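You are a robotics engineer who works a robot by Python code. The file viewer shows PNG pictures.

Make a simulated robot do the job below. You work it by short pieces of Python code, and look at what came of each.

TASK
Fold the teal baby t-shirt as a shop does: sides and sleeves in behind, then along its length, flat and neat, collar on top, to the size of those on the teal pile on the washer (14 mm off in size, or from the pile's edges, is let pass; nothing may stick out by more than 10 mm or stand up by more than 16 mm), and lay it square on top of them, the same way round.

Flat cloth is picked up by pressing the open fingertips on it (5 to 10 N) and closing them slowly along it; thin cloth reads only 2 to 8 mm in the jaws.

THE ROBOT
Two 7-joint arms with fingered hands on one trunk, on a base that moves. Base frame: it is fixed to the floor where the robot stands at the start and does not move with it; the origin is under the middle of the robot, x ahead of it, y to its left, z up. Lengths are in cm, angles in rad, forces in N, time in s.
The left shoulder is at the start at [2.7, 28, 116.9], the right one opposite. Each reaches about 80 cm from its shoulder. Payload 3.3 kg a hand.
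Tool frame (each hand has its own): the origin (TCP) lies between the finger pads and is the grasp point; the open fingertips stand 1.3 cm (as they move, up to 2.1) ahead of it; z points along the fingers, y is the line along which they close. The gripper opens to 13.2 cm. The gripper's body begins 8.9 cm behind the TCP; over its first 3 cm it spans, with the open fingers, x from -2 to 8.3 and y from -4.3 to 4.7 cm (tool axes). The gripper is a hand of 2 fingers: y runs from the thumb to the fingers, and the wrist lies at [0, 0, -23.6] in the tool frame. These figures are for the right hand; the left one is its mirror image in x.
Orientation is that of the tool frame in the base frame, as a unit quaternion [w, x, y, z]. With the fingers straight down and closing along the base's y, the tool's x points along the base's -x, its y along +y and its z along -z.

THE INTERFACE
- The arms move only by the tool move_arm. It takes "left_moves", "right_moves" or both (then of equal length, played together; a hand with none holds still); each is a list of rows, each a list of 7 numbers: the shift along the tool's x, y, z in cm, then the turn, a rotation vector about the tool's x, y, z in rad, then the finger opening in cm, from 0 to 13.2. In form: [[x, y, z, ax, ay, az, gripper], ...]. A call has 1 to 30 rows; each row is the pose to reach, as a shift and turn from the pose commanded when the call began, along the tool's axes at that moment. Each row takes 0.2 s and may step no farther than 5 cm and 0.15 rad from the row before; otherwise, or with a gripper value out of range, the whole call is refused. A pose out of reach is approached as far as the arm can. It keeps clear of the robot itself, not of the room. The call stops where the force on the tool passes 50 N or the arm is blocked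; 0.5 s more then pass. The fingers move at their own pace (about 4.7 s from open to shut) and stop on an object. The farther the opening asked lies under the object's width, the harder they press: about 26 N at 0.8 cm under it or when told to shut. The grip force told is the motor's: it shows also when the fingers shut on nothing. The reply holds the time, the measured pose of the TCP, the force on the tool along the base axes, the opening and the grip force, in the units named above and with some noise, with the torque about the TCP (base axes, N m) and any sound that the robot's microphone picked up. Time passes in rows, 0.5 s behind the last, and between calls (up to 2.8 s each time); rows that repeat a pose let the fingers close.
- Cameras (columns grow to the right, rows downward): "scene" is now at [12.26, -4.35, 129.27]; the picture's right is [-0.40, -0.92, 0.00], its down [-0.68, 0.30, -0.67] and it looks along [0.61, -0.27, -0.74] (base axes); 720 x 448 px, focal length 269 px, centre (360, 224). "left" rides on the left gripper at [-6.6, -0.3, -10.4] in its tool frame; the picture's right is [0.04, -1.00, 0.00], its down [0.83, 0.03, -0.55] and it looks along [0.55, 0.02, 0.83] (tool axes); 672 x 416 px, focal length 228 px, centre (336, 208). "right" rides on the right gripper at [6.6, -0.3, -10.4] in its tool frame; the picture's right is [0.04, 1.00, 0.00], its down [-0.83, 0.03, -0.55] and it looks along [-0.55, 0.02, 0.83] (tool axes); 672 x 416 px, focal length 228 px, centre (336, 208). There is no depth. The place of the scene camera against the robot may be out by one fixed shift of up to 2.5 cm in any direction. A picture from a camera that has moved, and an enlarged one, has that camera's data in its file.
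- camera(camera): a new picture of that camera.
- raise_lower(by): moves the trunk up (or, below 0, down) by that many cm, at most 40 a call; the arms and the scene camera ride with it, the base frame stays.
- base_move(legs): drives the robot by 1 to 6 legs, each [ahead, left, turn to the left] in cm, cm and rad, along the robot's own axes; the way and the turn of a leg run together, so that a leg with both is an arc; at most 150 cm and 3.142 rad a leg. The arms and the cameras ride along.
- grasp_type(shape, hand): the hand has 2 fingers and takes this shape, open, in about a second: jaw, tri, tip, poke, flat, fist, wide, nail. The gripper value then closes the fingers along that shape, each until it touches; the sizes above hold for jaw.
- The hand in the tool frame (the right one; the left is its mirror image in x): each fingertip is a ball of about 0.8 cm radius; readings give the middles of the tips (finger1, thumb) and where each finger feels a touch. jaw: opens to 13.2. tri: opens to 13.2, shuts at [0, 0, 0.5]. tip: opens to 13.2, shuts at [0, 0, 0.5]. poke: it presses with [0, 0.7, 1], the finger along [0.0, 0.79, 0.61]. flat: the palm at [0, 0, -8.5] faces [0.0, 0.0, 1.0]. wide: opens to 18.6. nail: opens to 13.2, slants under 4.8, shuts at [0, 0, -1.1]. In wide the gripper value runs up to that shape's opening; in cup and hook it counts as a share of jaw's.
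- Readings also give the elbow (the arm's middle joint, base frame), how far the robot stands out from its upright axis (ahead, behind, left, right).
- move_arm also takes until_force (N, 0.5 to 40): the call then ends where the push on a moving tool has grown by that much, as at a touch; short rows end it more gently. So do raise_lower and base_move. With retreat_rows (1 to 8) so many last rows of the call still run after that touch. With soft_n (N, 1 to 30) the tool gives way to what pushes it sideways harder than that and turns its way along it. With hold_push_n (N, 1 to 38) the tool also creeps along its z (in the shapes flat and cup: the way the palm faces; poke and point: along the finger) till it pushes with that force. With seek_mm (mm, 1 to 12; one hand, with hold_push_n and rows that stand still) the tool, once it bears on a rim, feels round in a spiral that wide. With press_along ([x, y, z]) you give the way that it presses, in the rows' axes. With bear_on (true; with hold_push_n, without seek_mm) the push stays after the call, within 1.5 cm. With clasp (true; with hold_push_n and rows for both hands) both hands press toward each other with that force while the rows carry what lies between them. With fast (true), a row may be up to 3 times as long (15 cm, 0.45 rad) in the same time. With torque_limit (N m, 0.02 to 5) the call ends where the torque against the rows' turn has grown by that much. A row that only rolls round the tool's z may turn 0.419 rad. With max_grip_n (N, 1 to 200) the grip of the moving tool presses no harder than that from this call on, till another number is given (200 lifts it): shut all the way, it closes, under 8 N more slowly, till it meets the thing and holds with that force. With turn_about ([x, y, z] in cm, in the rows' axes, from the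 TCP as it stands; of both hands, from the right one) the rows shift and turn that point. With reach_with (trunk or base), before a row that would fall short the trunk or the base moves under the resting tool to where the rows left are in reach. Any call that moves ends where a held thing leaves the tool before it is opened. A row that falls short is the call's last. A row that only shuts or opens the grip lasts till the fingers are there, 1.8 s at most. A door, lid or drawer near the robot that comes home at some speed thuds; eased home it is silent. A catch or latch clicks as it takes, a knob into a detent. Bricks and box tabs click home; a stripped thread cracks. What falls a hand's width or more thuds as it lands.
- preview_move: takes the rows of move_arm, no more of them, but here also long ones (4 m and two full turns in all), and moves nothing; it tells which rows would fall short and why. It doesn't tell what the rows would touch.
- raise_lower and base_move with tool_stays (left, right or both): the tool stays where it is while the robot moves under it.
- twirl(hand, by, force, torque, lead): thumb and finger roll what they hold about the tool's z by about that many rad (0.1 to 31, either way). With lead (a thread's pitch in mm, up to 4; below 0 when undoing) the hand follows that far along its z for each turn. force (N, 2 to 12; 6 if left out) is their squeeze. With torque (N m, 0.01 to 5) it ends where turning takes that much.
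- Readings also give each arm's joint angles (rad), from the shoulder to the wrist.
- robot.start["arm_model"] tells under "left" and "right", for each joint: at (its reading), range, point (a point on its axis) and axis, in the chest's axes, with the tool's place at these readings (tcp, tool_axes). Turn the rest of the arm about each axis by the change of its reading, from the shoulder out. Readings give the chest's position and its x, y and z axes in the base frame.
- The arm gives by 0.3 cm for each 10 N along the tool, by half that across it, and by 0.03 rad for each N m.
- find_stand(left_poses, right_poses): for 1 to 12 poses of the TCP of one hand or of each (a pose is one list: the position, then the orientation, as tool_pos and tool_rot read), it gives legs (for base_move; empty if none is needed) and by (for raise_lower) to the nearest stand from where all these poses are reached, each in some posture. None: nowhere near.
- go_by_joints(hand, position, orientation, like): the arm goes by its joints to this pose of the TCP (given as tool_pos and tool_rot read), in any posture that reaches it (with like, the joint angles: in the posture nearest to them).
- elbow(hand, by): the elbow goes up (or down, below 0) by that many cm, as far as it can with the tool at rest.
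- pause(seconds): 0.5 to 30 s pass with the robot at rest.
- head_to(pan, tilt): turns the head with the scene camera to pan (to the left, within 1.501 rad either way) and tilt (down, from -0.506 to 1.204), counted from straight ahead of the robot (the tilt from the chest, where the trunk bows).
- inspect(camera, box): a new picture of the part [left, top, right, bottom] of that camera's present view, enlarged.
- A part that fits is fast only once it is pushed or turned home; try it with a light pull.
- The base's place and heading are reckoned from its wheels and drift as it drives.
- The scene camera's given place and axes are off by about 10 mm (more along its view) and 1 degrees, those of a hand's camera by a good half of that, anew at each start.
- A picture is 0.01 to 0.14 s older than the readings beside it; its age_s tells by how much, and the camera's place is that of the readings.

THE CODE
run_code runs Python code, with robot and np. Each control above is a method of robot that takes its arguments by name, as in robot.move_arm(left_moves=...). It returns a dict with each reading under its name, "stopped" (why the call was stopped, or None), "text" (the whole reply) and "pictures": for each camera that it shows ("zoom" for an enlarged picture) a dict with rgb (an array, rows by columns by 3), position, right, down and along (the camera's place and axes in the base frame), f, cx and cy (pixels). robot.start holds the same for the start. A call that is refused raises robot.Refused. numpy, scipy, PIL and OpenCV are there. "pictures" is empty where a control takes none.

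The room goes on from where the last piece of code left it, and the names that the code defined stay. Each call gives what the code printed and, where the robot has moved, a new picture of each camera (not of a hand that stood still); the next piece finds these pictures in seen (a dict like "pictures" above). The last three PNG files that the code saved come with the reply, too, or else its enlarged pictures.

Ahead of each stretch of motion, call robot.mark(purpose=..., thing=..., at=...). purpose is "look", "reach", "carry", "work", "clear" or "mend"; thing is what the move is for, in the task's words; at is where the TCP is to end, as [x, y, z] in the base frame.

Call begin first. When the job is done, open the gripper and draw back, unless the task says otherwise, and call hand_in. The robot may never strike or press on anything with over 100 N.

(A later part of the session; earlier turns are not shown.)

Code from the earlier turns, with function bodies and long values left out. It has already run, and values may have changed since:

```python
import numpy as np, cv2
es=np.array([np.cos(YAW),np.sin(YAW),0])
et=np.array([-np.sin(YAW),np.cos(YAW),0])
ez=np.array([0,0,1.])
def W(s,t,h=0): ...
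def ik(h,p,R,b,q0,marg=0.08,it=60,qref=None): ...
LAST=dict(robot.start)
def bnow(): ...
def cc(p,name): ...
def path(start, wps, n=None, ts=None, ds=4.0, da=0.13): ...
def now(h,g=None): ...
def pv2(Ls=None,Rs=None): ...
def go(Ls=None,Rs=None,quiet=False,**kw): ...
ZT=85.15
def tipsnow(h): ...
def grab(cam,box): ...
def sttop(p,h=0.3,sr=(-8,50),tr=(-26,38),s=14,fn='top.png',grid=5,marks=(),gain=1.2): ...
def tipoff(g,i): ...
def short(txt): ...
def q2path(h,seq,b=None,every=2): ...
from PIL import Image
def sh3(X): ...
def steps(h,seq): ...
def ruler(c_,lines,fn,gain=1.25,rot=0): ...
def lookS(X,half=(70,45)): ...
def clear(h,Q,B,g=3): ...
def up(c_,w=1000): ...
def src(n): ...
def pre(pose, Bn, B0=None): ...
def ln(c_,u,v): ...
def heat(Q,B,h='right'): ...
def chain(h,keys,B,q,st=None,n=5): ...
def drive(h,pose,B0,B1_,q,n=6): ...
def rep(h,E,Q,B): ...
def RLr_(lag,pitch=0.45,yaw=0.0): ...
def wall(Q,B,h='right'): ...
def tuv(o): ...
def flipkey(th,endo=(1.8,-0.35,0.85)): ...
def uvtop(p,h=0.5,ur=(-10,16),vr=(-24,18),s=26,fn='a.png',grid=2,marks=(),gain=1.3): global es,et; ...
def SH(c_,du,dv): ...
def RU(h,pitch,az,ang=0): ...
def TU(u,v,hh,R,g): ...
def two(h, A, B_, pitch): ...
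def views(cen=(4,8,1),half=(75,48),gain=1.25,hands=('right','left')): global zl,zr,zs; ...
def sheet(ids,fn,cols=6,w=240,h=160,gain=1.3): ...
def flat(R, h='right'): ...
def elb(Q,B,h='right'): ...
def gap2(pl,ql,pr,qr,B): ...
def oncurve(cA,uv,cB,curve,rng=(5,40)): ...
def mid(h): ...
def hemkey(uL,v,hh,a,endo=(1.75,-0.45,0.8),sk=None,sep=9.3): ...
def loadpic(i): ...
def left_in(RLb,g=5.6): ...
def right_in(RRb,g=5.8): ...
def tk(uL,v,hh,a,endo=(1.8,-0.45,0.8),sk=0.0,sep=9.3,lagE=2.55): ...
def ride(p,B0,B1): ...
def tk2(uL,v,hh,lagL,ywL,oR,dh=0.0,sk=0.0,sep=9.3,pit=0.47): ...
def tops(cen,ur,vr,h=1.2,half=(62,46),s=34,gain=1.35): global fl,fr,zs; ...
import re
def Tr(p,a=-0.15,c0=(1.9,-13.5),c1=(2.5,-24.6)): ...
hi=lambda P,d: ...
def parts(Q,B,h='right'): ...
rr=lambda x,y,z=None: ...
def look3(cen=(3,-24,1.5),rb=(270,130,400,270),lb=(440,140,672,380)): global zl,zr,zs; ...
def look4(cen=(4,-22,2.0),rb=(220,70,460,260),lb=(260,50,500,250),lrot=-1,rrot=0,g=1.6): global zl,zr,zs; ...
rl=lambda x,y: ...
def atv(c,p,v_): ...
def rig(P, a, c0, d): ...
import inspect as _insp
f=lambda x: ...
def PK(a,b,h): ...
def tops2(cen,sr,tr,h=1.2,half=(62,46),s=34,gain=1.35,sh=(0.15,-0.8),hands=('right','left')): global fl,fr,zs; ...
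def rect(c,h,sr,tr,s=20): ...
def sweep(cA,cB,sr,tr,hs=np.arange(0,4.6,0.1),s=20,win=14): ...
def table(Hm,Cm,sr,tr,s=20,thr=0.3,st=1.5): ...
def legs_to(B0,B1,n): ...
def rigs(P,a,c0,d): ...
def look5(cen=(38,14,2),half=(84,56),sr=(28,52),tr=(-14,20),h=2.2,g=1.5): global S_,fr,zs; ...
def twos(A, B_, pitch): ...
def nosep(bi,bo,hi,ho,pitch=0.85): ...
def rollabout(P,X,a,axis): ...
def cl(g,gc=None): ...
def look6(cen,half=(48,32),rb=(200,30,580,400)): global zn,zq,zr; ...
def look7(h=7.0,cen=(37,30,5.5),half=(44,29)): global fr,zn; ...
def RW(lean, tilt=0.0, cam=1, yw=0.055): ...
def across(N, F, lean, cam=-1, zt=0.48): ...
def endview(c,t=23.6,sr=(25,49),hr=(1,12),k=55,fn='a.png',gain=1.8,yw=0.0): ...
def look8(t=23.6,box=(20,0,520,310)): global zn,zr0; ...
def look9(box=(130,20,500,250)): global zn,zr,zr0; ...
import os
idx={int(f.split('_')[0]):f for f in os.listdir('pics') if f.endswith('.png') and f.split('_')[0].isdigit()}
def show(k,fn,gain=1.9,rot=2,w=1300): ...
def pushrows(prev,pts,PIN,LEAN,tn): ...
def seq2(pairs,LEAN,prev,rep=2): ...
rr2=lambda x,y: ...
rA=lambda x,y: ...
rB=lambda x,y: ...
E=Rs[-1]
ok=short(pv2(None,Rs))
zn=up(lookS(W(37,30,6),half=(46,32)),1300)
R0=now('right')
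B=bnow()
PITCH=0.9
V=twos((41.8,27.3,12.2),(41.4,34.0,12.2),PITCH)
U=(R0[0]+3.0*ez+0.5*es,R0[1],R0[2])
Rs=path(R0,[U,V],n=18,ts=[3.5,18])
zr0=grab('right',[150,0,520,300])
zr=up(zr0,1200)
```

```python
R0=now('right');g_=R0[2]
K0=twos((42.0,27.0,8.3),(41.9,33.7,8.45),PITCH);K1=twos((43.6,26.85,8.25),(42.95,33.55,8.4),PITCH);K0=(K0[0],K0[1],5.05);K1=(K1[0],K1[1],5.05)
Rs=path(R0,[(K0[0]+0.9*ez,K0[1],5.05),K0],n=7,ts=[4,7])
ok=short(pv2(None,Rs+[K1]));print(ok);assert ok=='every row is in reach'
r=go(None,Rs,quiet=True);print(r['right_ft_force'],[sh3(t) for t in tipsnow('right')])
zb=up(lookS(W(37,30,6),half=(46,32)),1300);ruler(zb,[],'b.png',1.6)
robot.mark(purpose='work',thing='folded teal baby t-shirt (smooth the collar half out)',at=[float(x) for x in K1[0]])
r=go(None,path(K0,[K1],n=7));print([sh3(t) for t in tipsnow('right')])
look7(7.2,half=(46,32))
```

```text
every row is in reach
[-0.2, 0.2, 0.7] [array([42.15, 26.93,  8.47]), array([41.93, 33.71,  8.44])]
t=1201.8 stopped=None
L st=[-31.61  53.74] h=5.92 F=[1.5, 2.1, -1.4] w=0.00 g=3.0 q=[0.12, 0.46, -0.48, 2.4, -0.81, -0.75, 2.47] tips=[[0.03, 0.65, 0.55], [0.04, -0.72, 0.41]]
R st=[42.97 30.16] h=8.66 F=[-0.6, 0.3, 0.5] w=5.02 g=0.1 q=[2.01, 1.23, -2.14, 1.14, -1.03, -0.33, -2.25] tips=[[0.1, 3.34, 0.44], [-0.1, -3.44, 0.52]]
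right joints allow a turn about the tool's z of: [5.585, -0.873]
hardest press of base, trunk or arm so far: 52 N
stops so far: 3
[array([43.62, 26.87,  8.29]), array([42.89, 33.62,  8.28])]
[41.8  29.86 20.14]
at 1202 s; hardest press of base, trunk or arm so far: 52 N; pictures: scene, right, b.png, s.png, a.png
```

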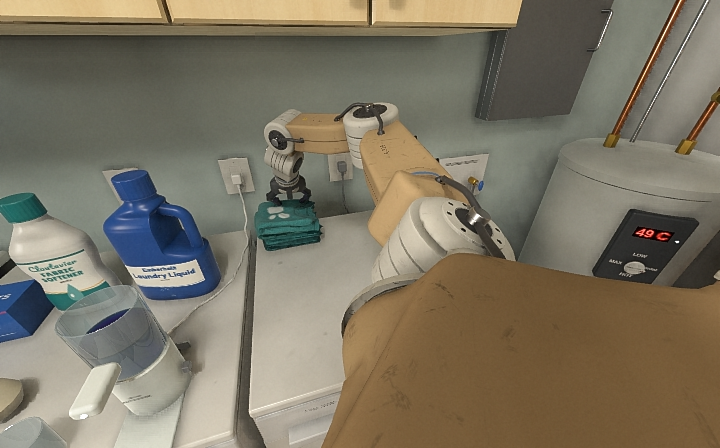

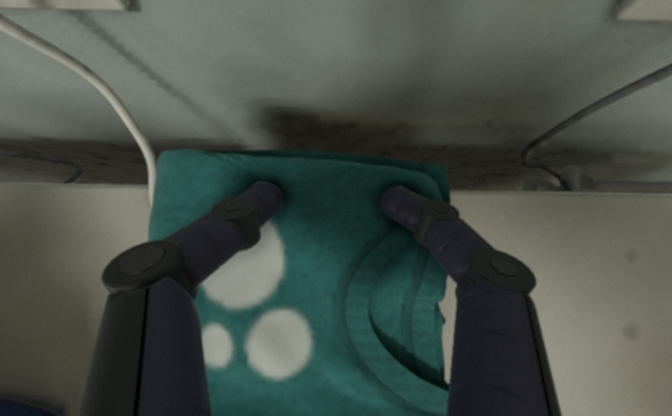

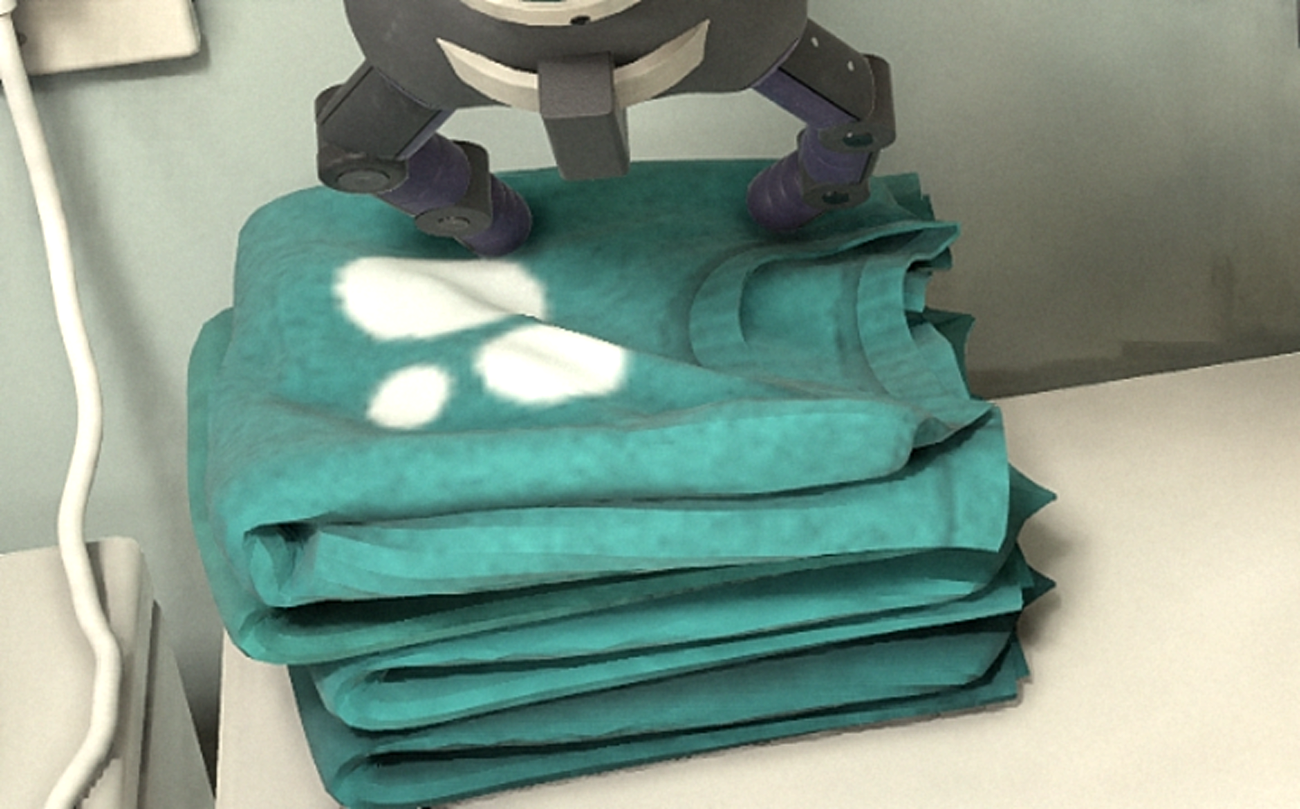

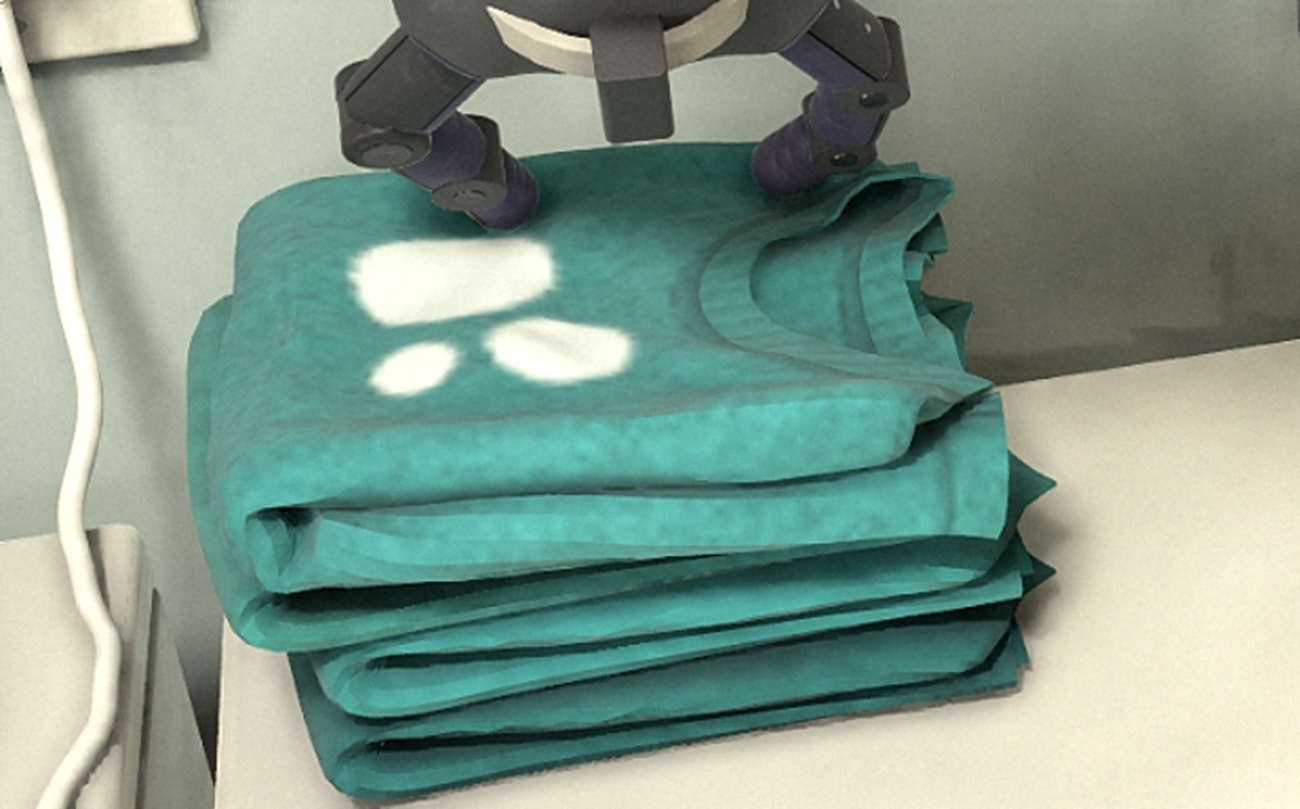

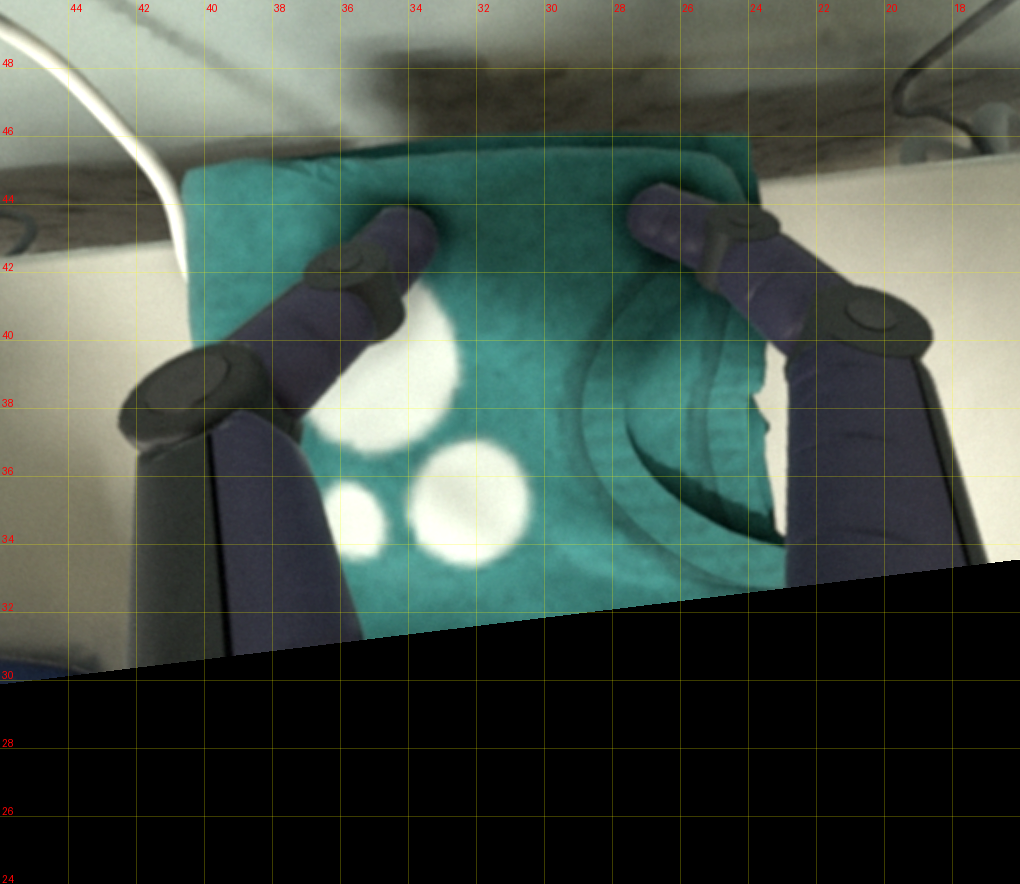

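```python
R0=now('right')
K2=twos((43.65,26.85,8.0),(43.0,33.55,8.1),PITCH);K3=twos((44.6,26.85,7.95),(43.85,33.55,8.05),PITCH);K2=(K2[0],K2[1],5.05);K3=(K3[0],K3[1],5.05)
Rs=path(R0,[K2,K3],n=7,ts=[2,7])
ok=short(pv2(None,Rs));print(ok);assert ok=='every row is in reach'
r=go(None,Rs);print([sh3(t) for t in tipsnow('right')])
look7(7.2,half=(46,32))
```

```text
every row is in reach
t=1203.4 stopped=None
L st=[-31.61  53.76] h=5.91 F=[1.5, 2.2, -1.5] w=0.08 g=2.8 q=[0.12, 0.46, -0.48, 2.4, -0.81, -0.75, 2.47] tips=[[0.03, 0.65, 0.55], [0.04, -0.72, 0.41]]
R st=[43.94 30.18] h=8.44 F=[-0.8, 0.2, 0.9] w=5.04 g=0.1 q=[1.98, 1.21, -2.15, 1.07, -0.99, -0.29, -2.3] tips=[[0.1, 3.34, 0.44], [-0.1, -3.44, 0.52]]
right joints allow a turn about the tool's z of: [5.76, -0.873]
hardest press of base, trunk or arm so far: 52 N
stops so far: 3
[array([44.65, 26.91,  8.11]), array([43.81, 33.64,  8.02])]
[42.75 30.01 19.91]
at 1203 s; hardest press of base, trunk or arm so far: 52 N; pictures: scene, right, s.png, a.png
```

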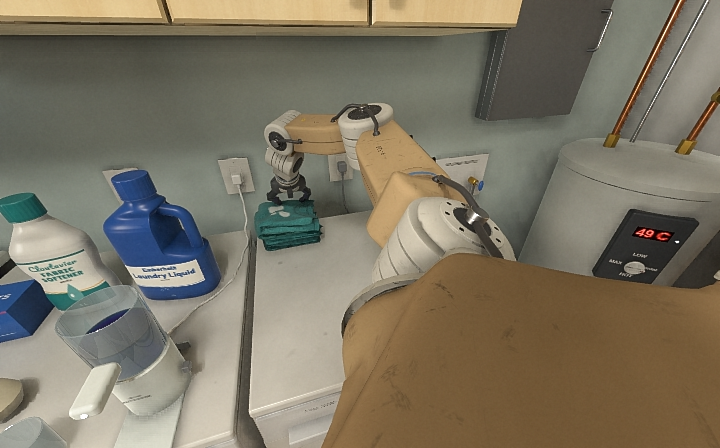

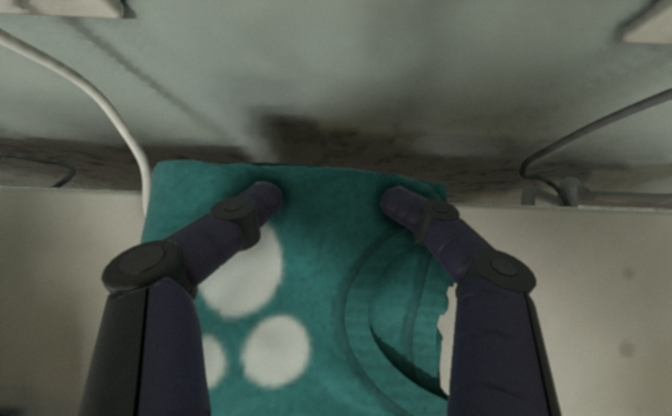

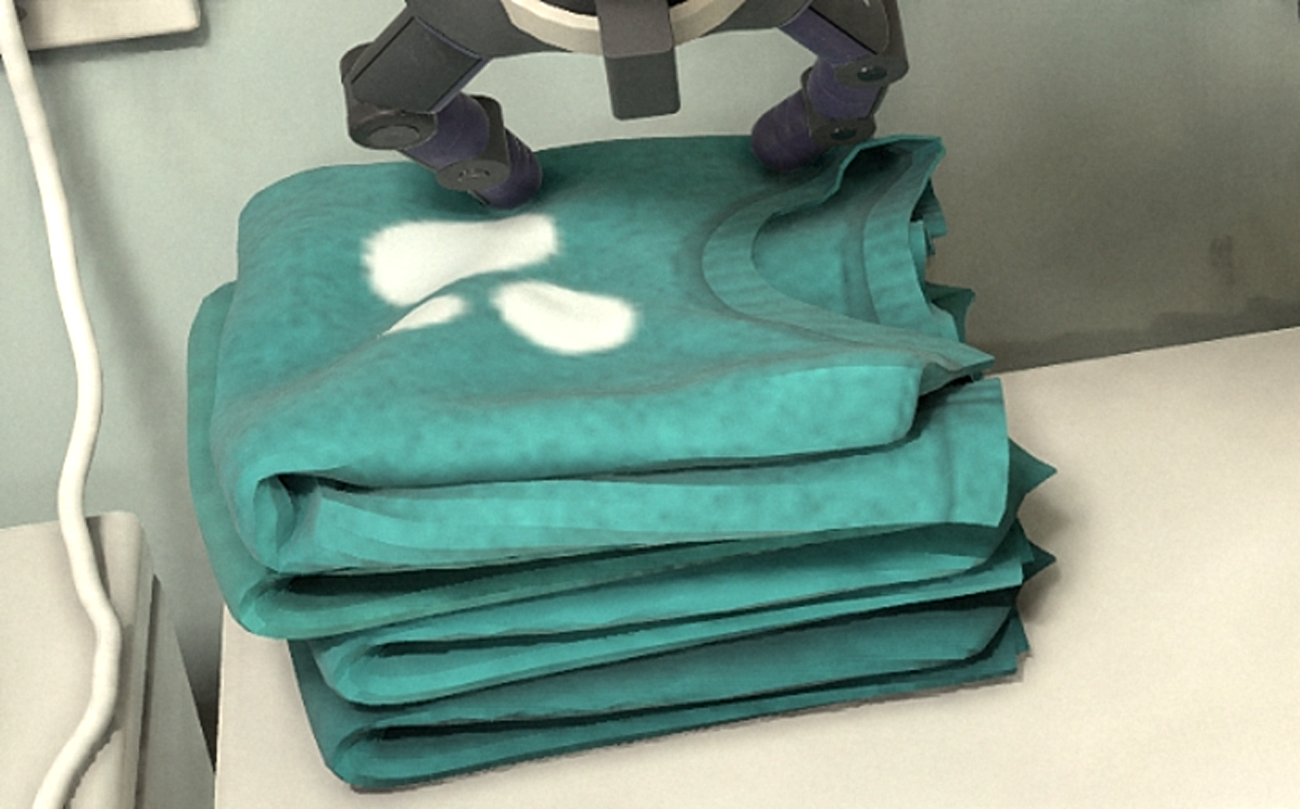

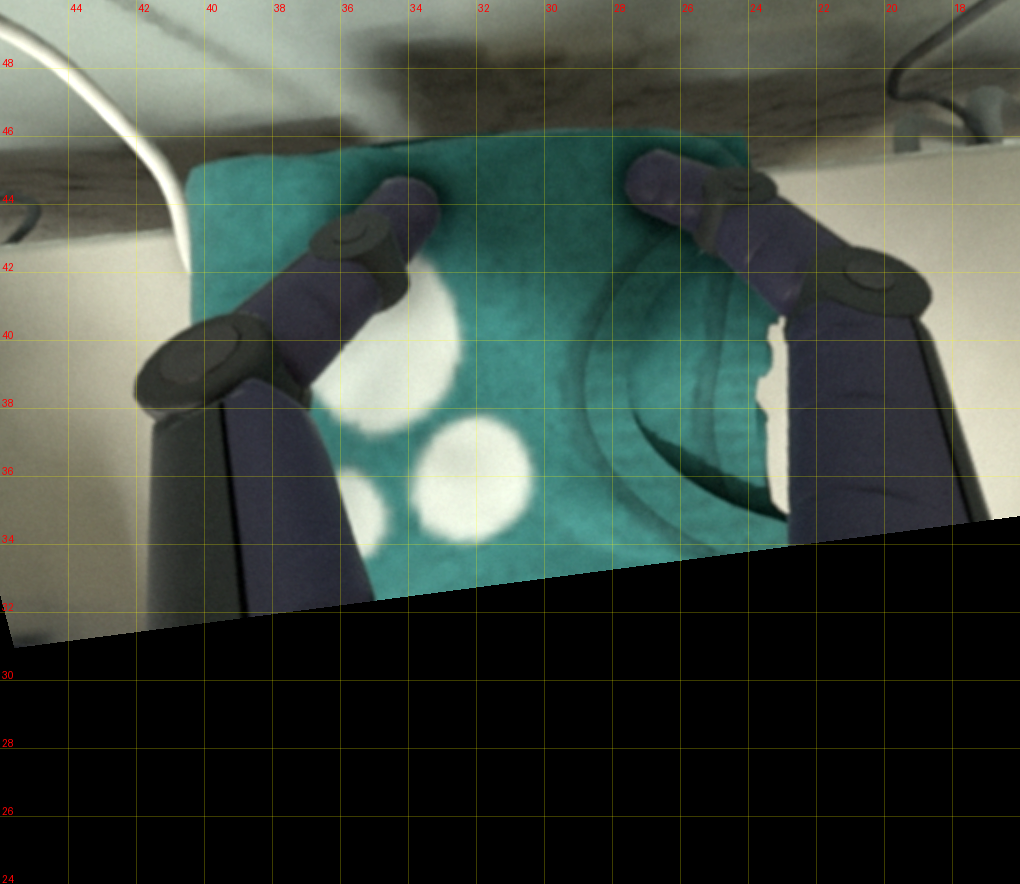

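```python
hits=[n for n in range(1,760) if re.search(r'14\.8|17\.4|[Pp]ile',src(n)) and 'move_arm' not in src(n) and 'go(' not in src(n)]
print(hits)
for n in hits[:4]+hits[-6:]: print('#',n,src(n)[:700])
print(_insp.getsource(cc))
im=Image.open('pics/'+idx[2761]);print(im.info)
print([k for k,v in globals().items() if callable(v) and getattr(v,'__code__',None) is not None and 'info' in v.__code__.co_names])
```

```text
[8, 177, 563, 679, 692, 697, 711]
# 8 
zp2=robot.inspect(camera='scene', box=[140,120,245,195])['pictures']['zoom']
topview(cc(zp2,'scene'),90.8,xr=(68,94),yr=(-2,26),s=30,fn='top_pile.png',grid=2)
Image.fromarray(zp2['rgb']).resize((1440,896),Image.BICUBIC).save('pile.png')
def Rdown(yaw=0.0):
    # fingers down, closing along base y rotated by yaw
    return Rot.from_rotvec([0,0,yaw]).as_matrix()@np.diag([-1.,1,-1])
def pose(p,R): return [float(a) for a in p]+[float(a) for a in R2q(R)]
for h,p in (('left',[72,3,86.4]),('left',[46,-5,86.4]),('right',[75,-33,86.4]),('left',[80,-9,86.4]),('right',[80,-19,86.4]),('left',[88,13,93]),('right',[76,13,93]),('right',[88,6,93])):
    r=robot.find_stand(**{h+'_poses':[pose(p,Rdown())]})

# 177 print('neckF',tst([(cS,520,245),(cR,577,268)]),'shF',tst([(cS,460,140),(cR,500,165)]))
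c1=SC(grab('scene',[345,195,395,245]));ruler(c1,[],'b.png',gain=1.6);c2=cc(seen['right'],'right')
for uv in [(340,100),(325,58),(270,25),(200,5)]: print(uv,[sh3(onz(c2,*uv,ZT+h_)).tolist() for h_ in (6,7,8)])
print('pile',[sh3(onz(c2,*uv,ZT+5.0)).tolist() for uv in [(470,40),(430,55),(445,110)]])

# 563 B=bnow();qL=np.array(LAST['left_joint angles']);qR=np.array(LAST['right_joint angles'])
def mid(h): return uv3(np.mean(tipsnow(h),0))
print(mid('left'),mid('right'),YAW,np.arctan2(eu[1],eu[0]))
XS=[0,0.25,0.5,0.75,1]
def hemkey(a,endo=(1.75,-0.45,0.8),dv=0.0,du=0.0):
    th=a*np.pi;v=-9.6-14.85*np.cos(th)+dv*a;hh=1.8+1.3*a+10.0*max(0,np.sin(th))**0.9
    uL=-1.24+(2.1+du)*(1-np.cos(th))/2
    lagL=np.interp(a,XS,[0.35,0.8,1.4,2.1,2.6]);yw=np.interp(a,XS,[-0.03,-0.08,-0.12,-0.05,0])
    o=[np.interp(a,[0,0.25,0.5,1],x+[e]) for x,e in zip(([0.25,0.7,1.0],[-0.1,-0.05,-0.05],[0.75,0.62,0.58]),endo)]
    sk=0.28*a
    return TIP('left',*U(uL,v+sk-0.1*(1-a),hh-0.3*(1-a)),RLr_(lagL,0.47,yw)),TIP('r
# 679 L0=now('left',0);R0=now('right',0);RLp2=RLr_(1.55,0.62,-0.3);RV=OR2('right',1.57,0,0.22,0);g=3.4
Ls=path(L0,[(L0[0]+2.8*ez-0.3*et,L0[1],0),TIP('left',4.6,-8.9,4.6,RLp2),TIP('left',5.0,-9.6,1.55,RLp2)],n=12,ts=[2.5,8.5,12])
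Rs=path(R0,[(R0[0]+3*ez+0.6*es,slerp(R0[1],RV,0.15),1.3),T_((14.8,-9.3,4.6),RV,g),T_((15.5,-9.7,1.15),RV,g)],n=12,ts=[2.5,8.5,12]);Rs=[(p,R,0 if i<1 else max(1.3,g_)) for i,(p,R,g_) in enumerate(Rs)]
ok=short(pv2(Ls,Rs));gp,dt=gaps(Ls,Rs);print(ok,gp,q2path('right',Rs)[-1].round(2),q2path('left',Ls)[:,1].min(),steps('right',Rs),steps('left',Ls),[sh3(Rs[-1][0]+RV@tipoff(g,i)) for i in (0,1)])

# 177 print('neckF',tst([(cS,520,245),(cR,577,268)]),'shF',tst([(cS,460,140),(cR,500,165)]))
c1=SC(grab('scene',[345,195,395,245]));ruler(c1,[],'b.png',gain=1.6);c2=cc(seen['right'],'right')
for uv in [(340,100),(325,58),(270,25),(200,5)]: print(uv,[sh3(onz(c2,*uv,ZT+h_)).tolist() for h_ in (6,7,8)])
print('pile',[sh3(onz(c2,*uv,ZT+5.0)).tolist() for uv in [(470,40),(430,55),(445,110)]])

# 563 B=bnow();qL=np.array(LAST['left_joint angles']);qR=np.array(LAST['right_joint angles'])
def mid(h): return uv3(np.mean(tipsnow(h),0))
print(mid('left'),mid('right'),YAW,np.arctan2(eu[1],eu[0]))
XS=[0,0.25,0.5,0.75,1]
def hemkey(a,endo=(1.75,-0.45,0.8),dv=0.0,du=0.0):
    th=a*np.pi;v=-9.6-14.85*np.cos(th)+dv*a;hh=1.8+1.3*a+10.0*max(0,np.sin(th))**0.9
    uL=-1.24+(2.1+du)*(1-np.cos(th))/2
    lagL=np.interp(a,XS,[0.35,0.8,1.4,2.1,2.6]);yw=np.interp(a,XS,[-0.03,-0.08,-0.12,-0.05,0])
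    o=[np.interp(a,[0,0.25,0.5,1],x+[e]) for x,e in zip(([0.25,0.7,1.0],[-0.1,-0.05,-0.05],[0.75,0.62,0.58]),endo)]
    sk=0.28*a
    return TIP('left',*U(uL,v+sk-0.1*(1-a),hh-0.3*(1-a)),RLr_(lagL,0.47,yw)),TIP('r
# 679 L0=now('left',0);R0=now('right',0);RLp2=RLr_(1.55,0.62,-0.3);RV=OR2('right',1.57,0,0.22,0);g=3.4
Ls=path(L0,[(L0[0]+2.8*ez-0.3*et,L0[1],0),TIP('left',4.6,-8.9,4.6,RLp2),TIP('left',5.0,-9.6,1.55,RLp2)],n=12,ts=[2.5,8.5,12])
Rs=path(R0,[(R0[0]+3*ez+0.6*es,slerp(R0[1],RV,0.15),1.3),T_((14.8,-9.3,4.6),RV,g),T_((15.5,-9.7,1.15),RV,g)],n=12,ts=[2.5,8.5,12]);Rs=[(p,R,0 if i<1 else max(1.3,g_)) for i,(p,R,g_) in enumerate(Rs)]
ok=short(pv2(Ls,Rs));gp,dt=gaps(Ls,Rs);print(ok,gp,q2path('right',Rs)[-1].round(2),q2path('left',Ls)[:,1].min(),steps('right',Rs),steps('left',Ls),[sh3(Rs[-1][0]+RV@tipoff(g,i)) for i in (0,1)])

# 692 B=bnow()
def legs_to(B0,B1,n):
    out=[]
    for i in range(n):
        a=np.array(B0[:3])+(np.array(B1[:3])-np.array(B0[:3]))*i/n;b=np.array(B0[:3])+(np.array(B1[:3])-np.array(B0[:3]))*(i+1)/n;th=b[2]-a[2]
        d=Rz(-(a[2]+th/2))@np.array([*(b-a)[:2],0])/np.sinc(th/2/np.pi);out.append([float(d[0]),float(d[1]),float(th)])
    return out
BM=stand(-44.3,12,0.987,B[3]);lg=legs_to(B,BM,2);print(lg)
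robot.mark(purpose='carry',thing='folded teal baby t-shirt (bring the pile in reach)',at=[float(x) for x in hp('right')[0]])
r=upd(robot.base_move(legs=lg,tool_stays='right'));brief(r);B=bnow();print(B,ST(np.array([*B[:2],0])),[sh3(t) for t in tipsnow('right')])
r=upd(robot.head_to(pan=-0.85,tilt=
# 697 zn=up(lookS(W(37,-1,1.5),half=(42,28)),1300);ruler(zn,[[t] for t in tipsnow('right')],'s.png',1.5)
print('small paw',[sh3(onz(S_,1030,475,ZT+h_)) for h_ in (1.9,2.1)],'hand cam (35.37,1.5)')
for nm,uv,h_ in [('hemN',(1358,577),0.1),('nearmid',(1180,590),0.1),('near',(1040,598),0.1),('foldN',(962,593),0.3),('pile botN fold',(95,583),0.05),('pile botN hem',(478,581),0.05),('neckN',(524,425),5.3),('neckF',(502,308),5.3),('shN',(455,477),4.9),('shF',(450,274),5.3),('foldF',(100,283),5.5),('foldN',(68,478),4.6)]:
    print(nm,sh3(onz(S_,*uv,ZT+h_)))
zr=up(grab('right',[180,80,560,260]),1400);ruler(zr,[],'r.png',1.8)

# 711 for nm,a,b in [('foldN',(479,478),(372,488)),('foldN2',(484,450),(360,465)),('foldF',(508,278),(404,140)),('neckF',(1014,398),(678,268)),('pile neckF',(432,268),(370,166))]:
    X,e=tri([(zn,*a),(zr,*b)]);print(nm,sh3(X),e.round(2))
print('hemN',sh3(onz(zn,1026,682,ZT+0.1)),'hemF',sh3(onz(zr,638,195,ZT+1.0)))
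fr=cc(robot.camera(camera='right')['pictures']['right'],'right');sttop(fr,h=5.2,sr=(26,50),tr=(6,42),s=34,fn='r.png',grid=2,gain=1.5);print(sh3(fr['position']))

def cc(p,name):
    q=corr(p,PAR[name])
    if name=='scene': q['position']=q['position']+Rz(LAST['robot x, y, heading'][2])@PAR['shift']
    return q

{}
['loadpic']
at 1203 s; hardest press of base, trunk or arm so far: 52 N; pictures: none, as the robot has not moved
```

```python
idx={int(f.split('_')[0]):f for f in os.listdir('pics') if f.endswith('.png') and f.split('_')[0].isdigit()}
print([f for f in os.listdir('pics') if not f.endswith('.png')][:5])
im=Image.open('pics/'+idx[2766]);im.load();print(im.info,im.text if hasattr(im,'text') else None)
```

```text
['2211_right.json', '669_zoom.json', '813_left.json', '1131_zoom.json', '753_left.json']
{} {}
at 1203 s; hardest press of base, trunk or arm so far: 52 N; pictures: none, as the robot has not moved
```

```python
import json
def lp(i):
    d=json.load(open('pics/'+idx[i].replace('.png','.json')));d['rgb']=np.array(Image.open('pics/'+idx[i]).convert('RGB'));return d
print(open('pics/2766_right.json').read()[:600])
C=[W(s_,t_,5) for s_ in (30.3,45.2) for t_ in (22,39)];cand=[]
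for k,f in idx.items():
    if k>2775 or not(f.endswith('right.png') or f.endswith('left.png')): continue
    try: d=json.load(open('pics/'+f.replace('.png','.json')))
    except Exception: continue
    if 'position' not in d: continue
    r_=np.array(C)-d['position'];z=r_@d['along']
    if (z<3).any(): continue
    u=d['cx']+d['f']*(r_@d['right'])/z;v=d['cy']+d['f']*(r_@d['down'])/z
    n=((u>0)&(u<672)&(v>0)&(v<416)).sum();p=sh3(d['position'])
    if n>=2: cand.append((round(float(np.linalg.norm(p-[37.7,30.5,5])),1),int(n),k,p.tolist()))
cand.sort();print(cand[:14]);c4=[c for c in cand if c[1]==4];print(c4[:16])
sheet([c[2] for c in cand[:8]+c4[:16]],'a.png',cols=6,w=260,h=170,gain=1.5)
```

```text
{"position": [78.81, 6.24, 105.96], "right": [0.1675, -0.9627, 0.2125], "down": [-0.9701, -0.1993, -0.1384], "along": [0.1756, -0.1829, -0.9673], "f": 228.0, "cx": 336.0, "cy": 208.0, "age_s": 0.034}
[(13.9, 2, 639, [27.39, 36.57, 12.0]), (17.4, 2, 678, [26.94, 33.88, 18.29]), (18.0, 4, 2774, [33.58, 35.68, 21.69]), (18.9, 2, 2766, [35.34, 20.4, 20.81]), (20.2, 2, 624, [24.51, 35.71, 19.33]), (22.7, 2, 692, [26.46, 27.38, 24.48]), (24.8, 3, 84, [22.93, 19.11, 21.41]), (24.8, 3, 108, [22.94, 19.13, 21.41]), (29.9, 4, 580, [30.0, 17.11, 30.57]), (29.9, 4, 599, [29.97, 17.05, 30.57]), (31.1, 4, 668, [30.77, 2.47, 16.49]), (31.1, 4, 673, [30.77, 2.47, 16.49]), (37.9, 2, 331, [19.12, 1.09, 19.97]), (37.9, 2, 341, [19.12, 1.09, 19.97])]
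[(18.0, 4, 2774, [33.58, 35.68, 21.69]), (29.9, 4, 580, [30.0, 17.11, 30.57]), (29.9, 4, 599, [29.97, 17.05, 30.57]), (31.1, 4, 668, [30.77, 2.47, 16.49]), (31.1, 4, 673, [30.77, 2.47, 16.49]), (44.8, 4, 1612, [-3.21, 24.83, 22.4]), (44.9, 4, 1585, [-3.3, 25.12, 22.42]), (44.9, 4, 1590, [-3.3, 25.13, 22.42]), (44.9, 4, 1596, [-3.31, 25.15, 22.43]), (46.4, 4, 1537, [-5.39, 26.23, 21.74]), (54.9, 4, 1366, [-12.07, 16.53, 23.41]), (57.5, 4, 2158, [-6.51, -2.35, 21.61]), (57.8, 4, 1869, [-12.79, 8.17, 22.03]), (58.0, 4, 709, [-16.52, 30.49, 25.54]), (58.2, 4, 721, [-14.59, 5.0, 3.1]), (58.2, 4, 730, [-14.59, 5.0, 3.1])]
at 1203 s; hardest press of base, trunk or arm so far: 52 N; pictures: a.png
```

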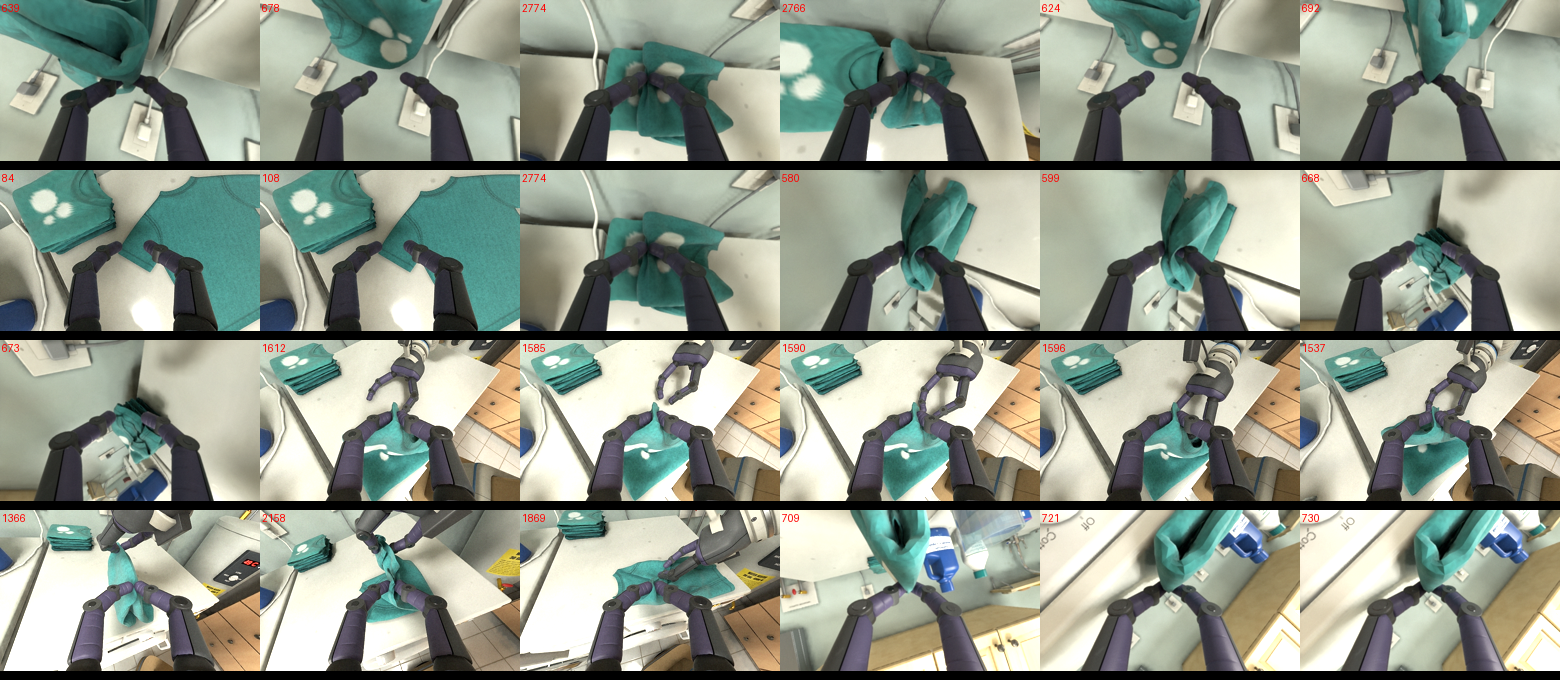

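```python
print(idx[84],idx[2766])
sttop(cc(lp(2766),'right'),h=5.0,sr=(26,50),tr=(16,46),s=34,fn='a.png',grid=2,gain=1.5)
sttop(cc(lp(84),idx[84].split('_')[1][:-4]),h=5.0,sr=(26,50),tr=(16,46),s=34,fn='b.png',grid=2,gain=1.5)
sttop(cc(lp(2774),'right'),h=5.0,sr=(26,50),tr=(16,46),s=34,fn='r.png',grid=2,gain=1.5)
```

```text
084_left.png 2766_right.png
at 1203 s; hardest press of base, trunk or arm so far: 52 N; pictures: a.png, b.png, r.png
```

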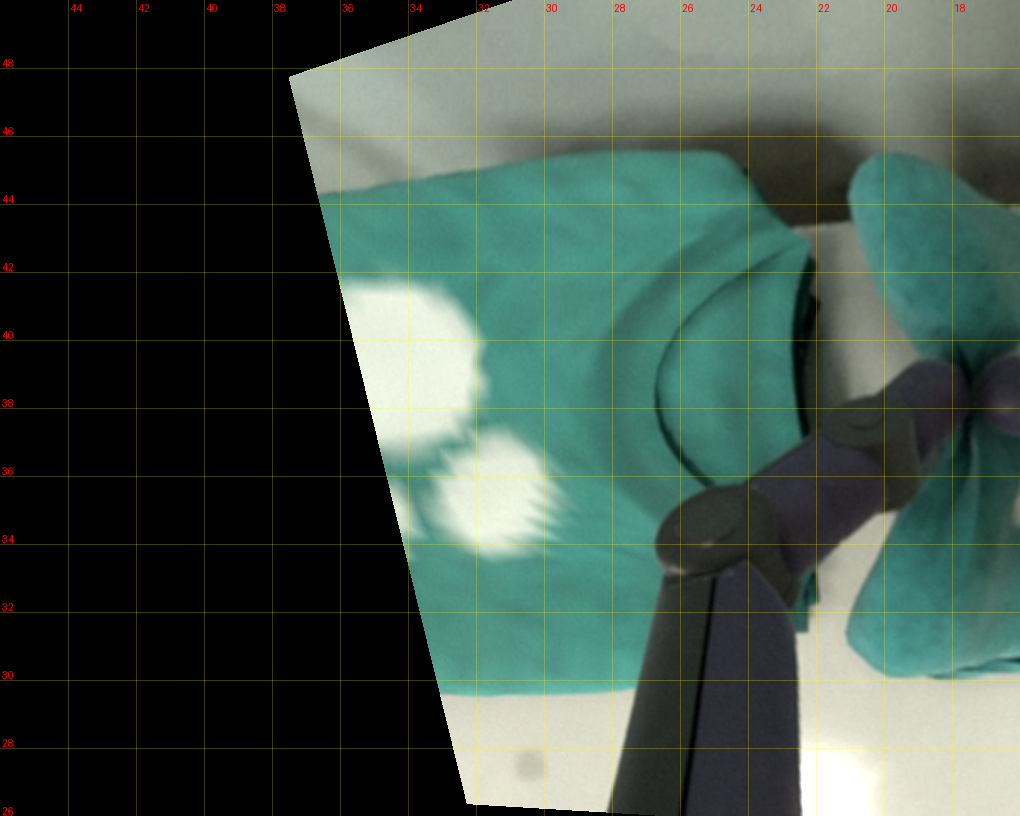

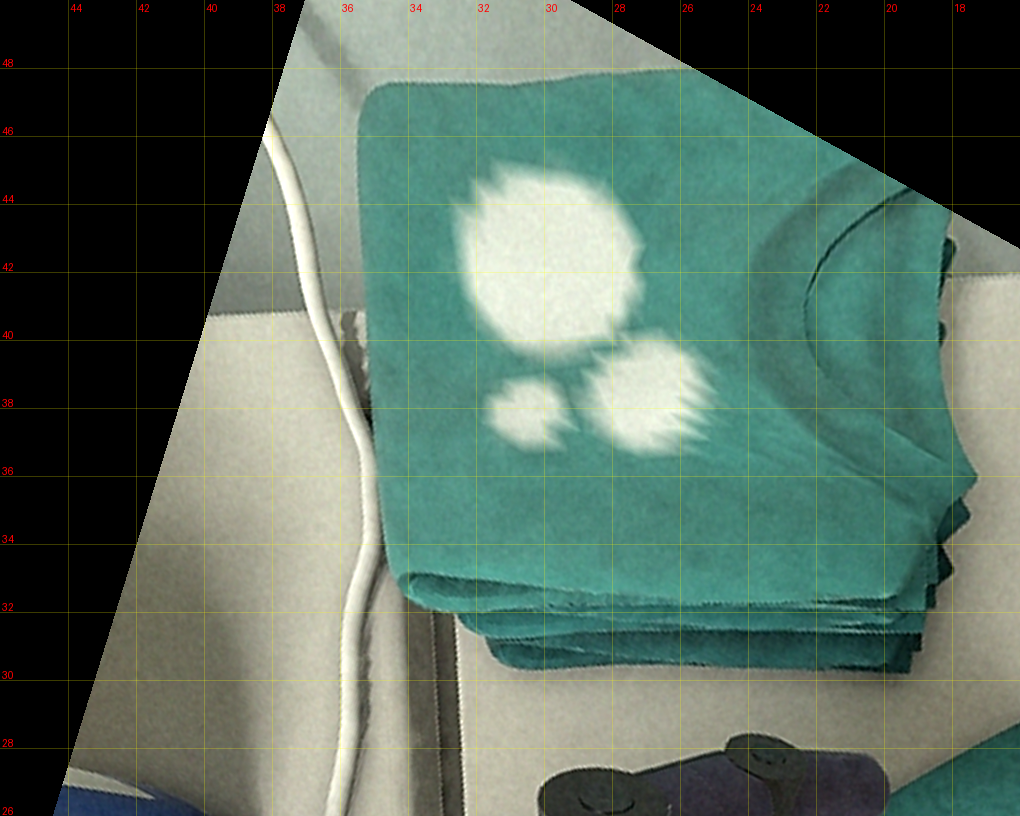

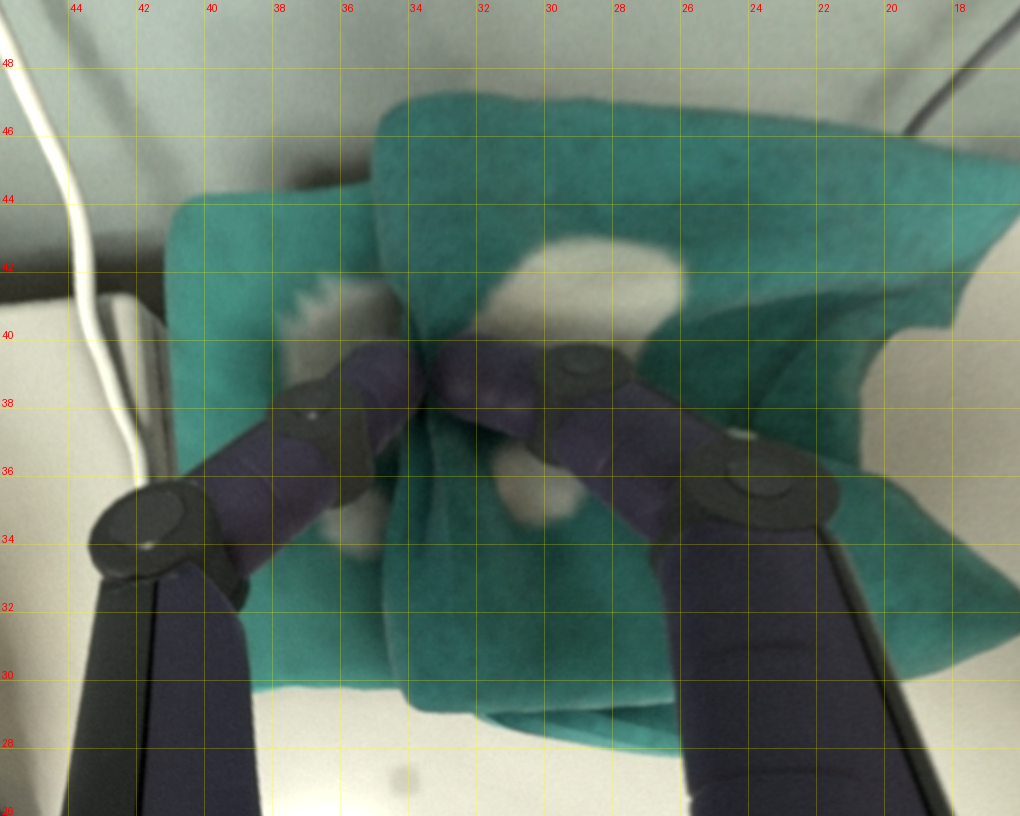

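```python
R0=now('right');V=twos((47.9,27.6,11.8),(47.3,34.3,11.8),0.95);V=(V[0],V[1],5.05)
Rs=path(R0,[(R0[0]+1.7*ez,R0[1],5.05),V],n=7,ts=[3,7])
ok=short(pv2(None,Rs));print(ok,q2path('right',Rs)[-1].round(2),sh3(V[0]+V[1]@np.array([6.6,0,-10.4])));assert ok=='every row is in reach'
robot.mark(purpose='clear',thing='folded teal baby t-shirt (far side)',at=[float(x) for x in V[0]])
r=go(None,Rs);print([sh3(t) for t in tipsnow('right')])
zn=up(lookS(W(37,30,5.5),half=(46,32)),1300);ruler(zn,[],'s.png',1.6)
zfar=grab('right',[150,130,520,416]);sttop(zfar,h=6.0,sr=(32,52),tr=(18,44),s=44,fn='a.png',grid=2,gain=2.0);print(sh3(zfar['position']))
```

```text
every row is in reach [ 1.83  0.84 -2.27  0.3  -0.99  0.22 -2.48] [46.64 30.86 24.49]
t=1205.3 stopped=None
L st=[-31.62  53.77] h=5.91 F=[1.1, 2.1, -1.4] w=0.00 g=3.1 q=[0.12, 0.46, -0.49, 2.41, -0.81, -0.76, 2.47] tips=[[0.03, 0.65, 0.55], [0.04, -0.72, 0.41]]
R st=[47.45 31.07] h=12.22 F=[-0.4, 0.2, 1.0] w=5.04 g=0.1 q=[1.86, 0.86, -2.25, 0.32, -1.02, 0.19, -2.51] tips=[[0.1, 3.34, 0.44], [-0.1, -3.44, 0.52]]
right joints allow a turn about the tool's z of: [5.585, -0.698]
hardest press of base, trunk or arm so far: 52 N
stops so far: 3
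[array([48.11, 27.78, 11.91]), array([47.33, 34.52, 11.75])]
[46.9  31.08 23.74]
at 1205 s; hardest press of base, trunk or arm so far: 52 N; pictures: scene, right, s.png, a.png
```

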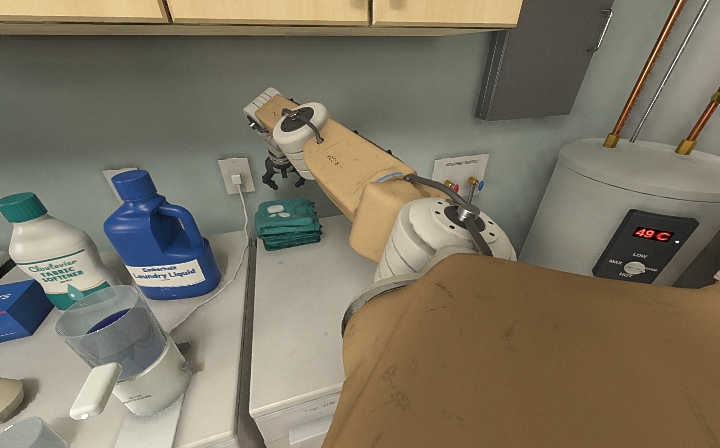

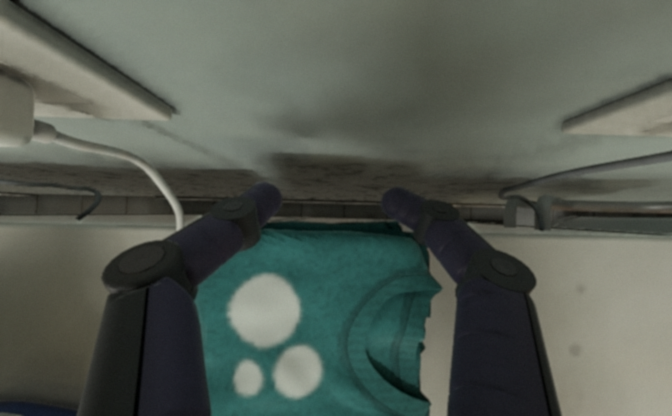

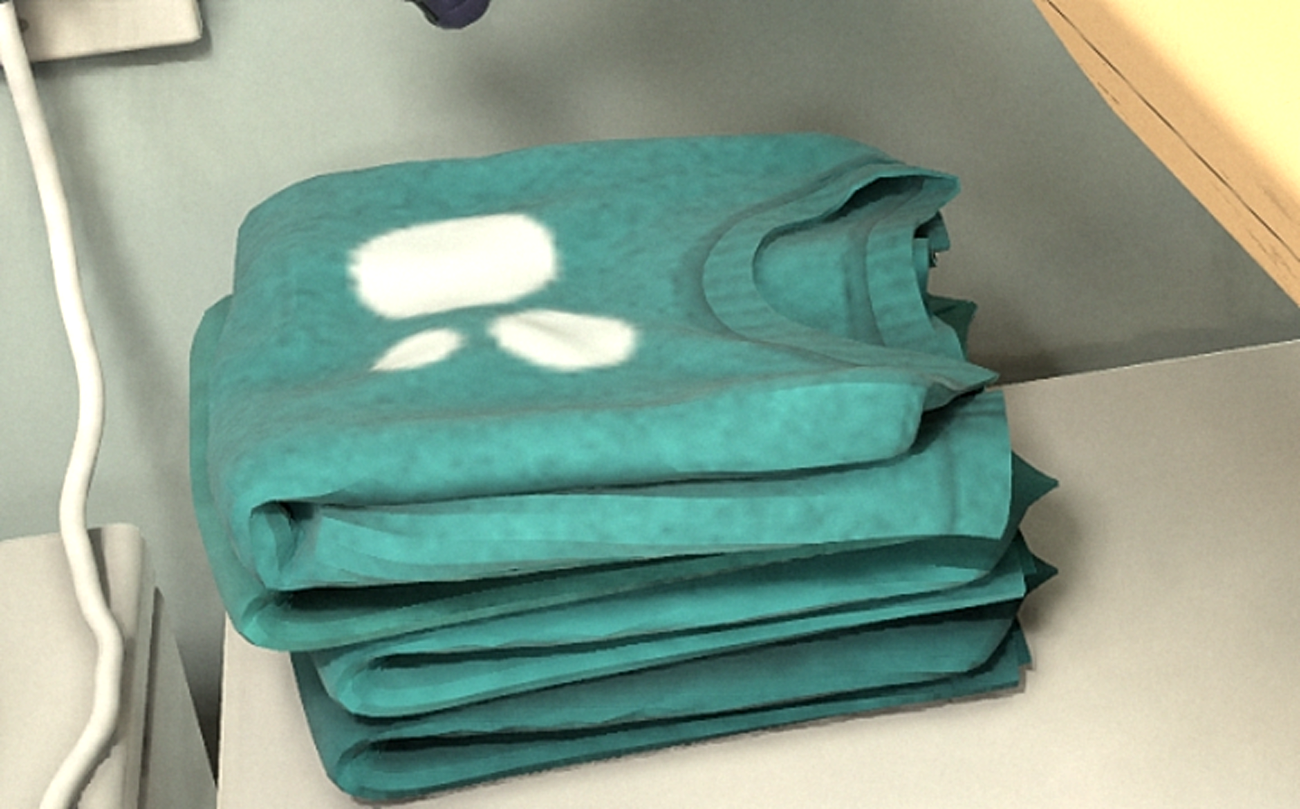

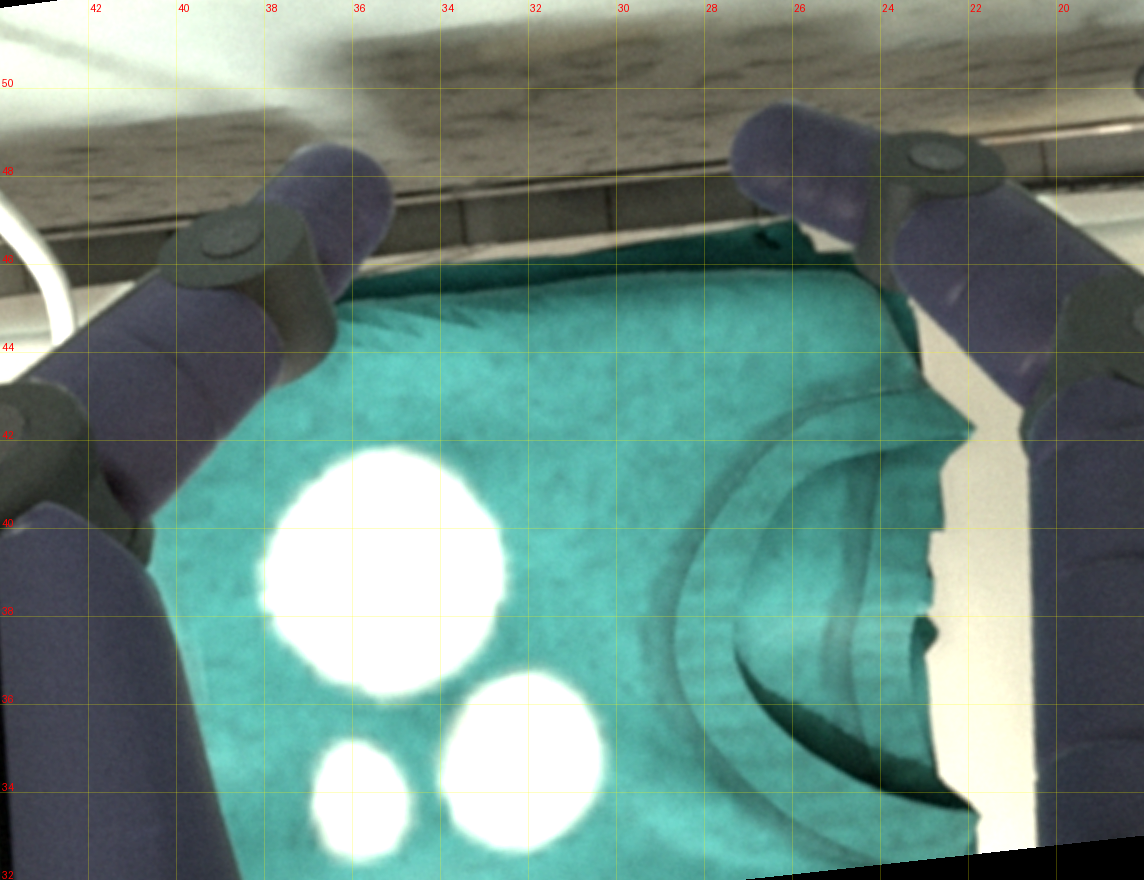

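```python
zf2=grab('right',[260,195,440,280]);sttop(zf2,h=6.0,sr=(43,49),tr=(22,38),s=85,fn='a.png',grid=1,gain=3.2)
```

```text
at 1205 s; hardest press of base, trunk or arm so far: 52 N; pictures: a.png
```

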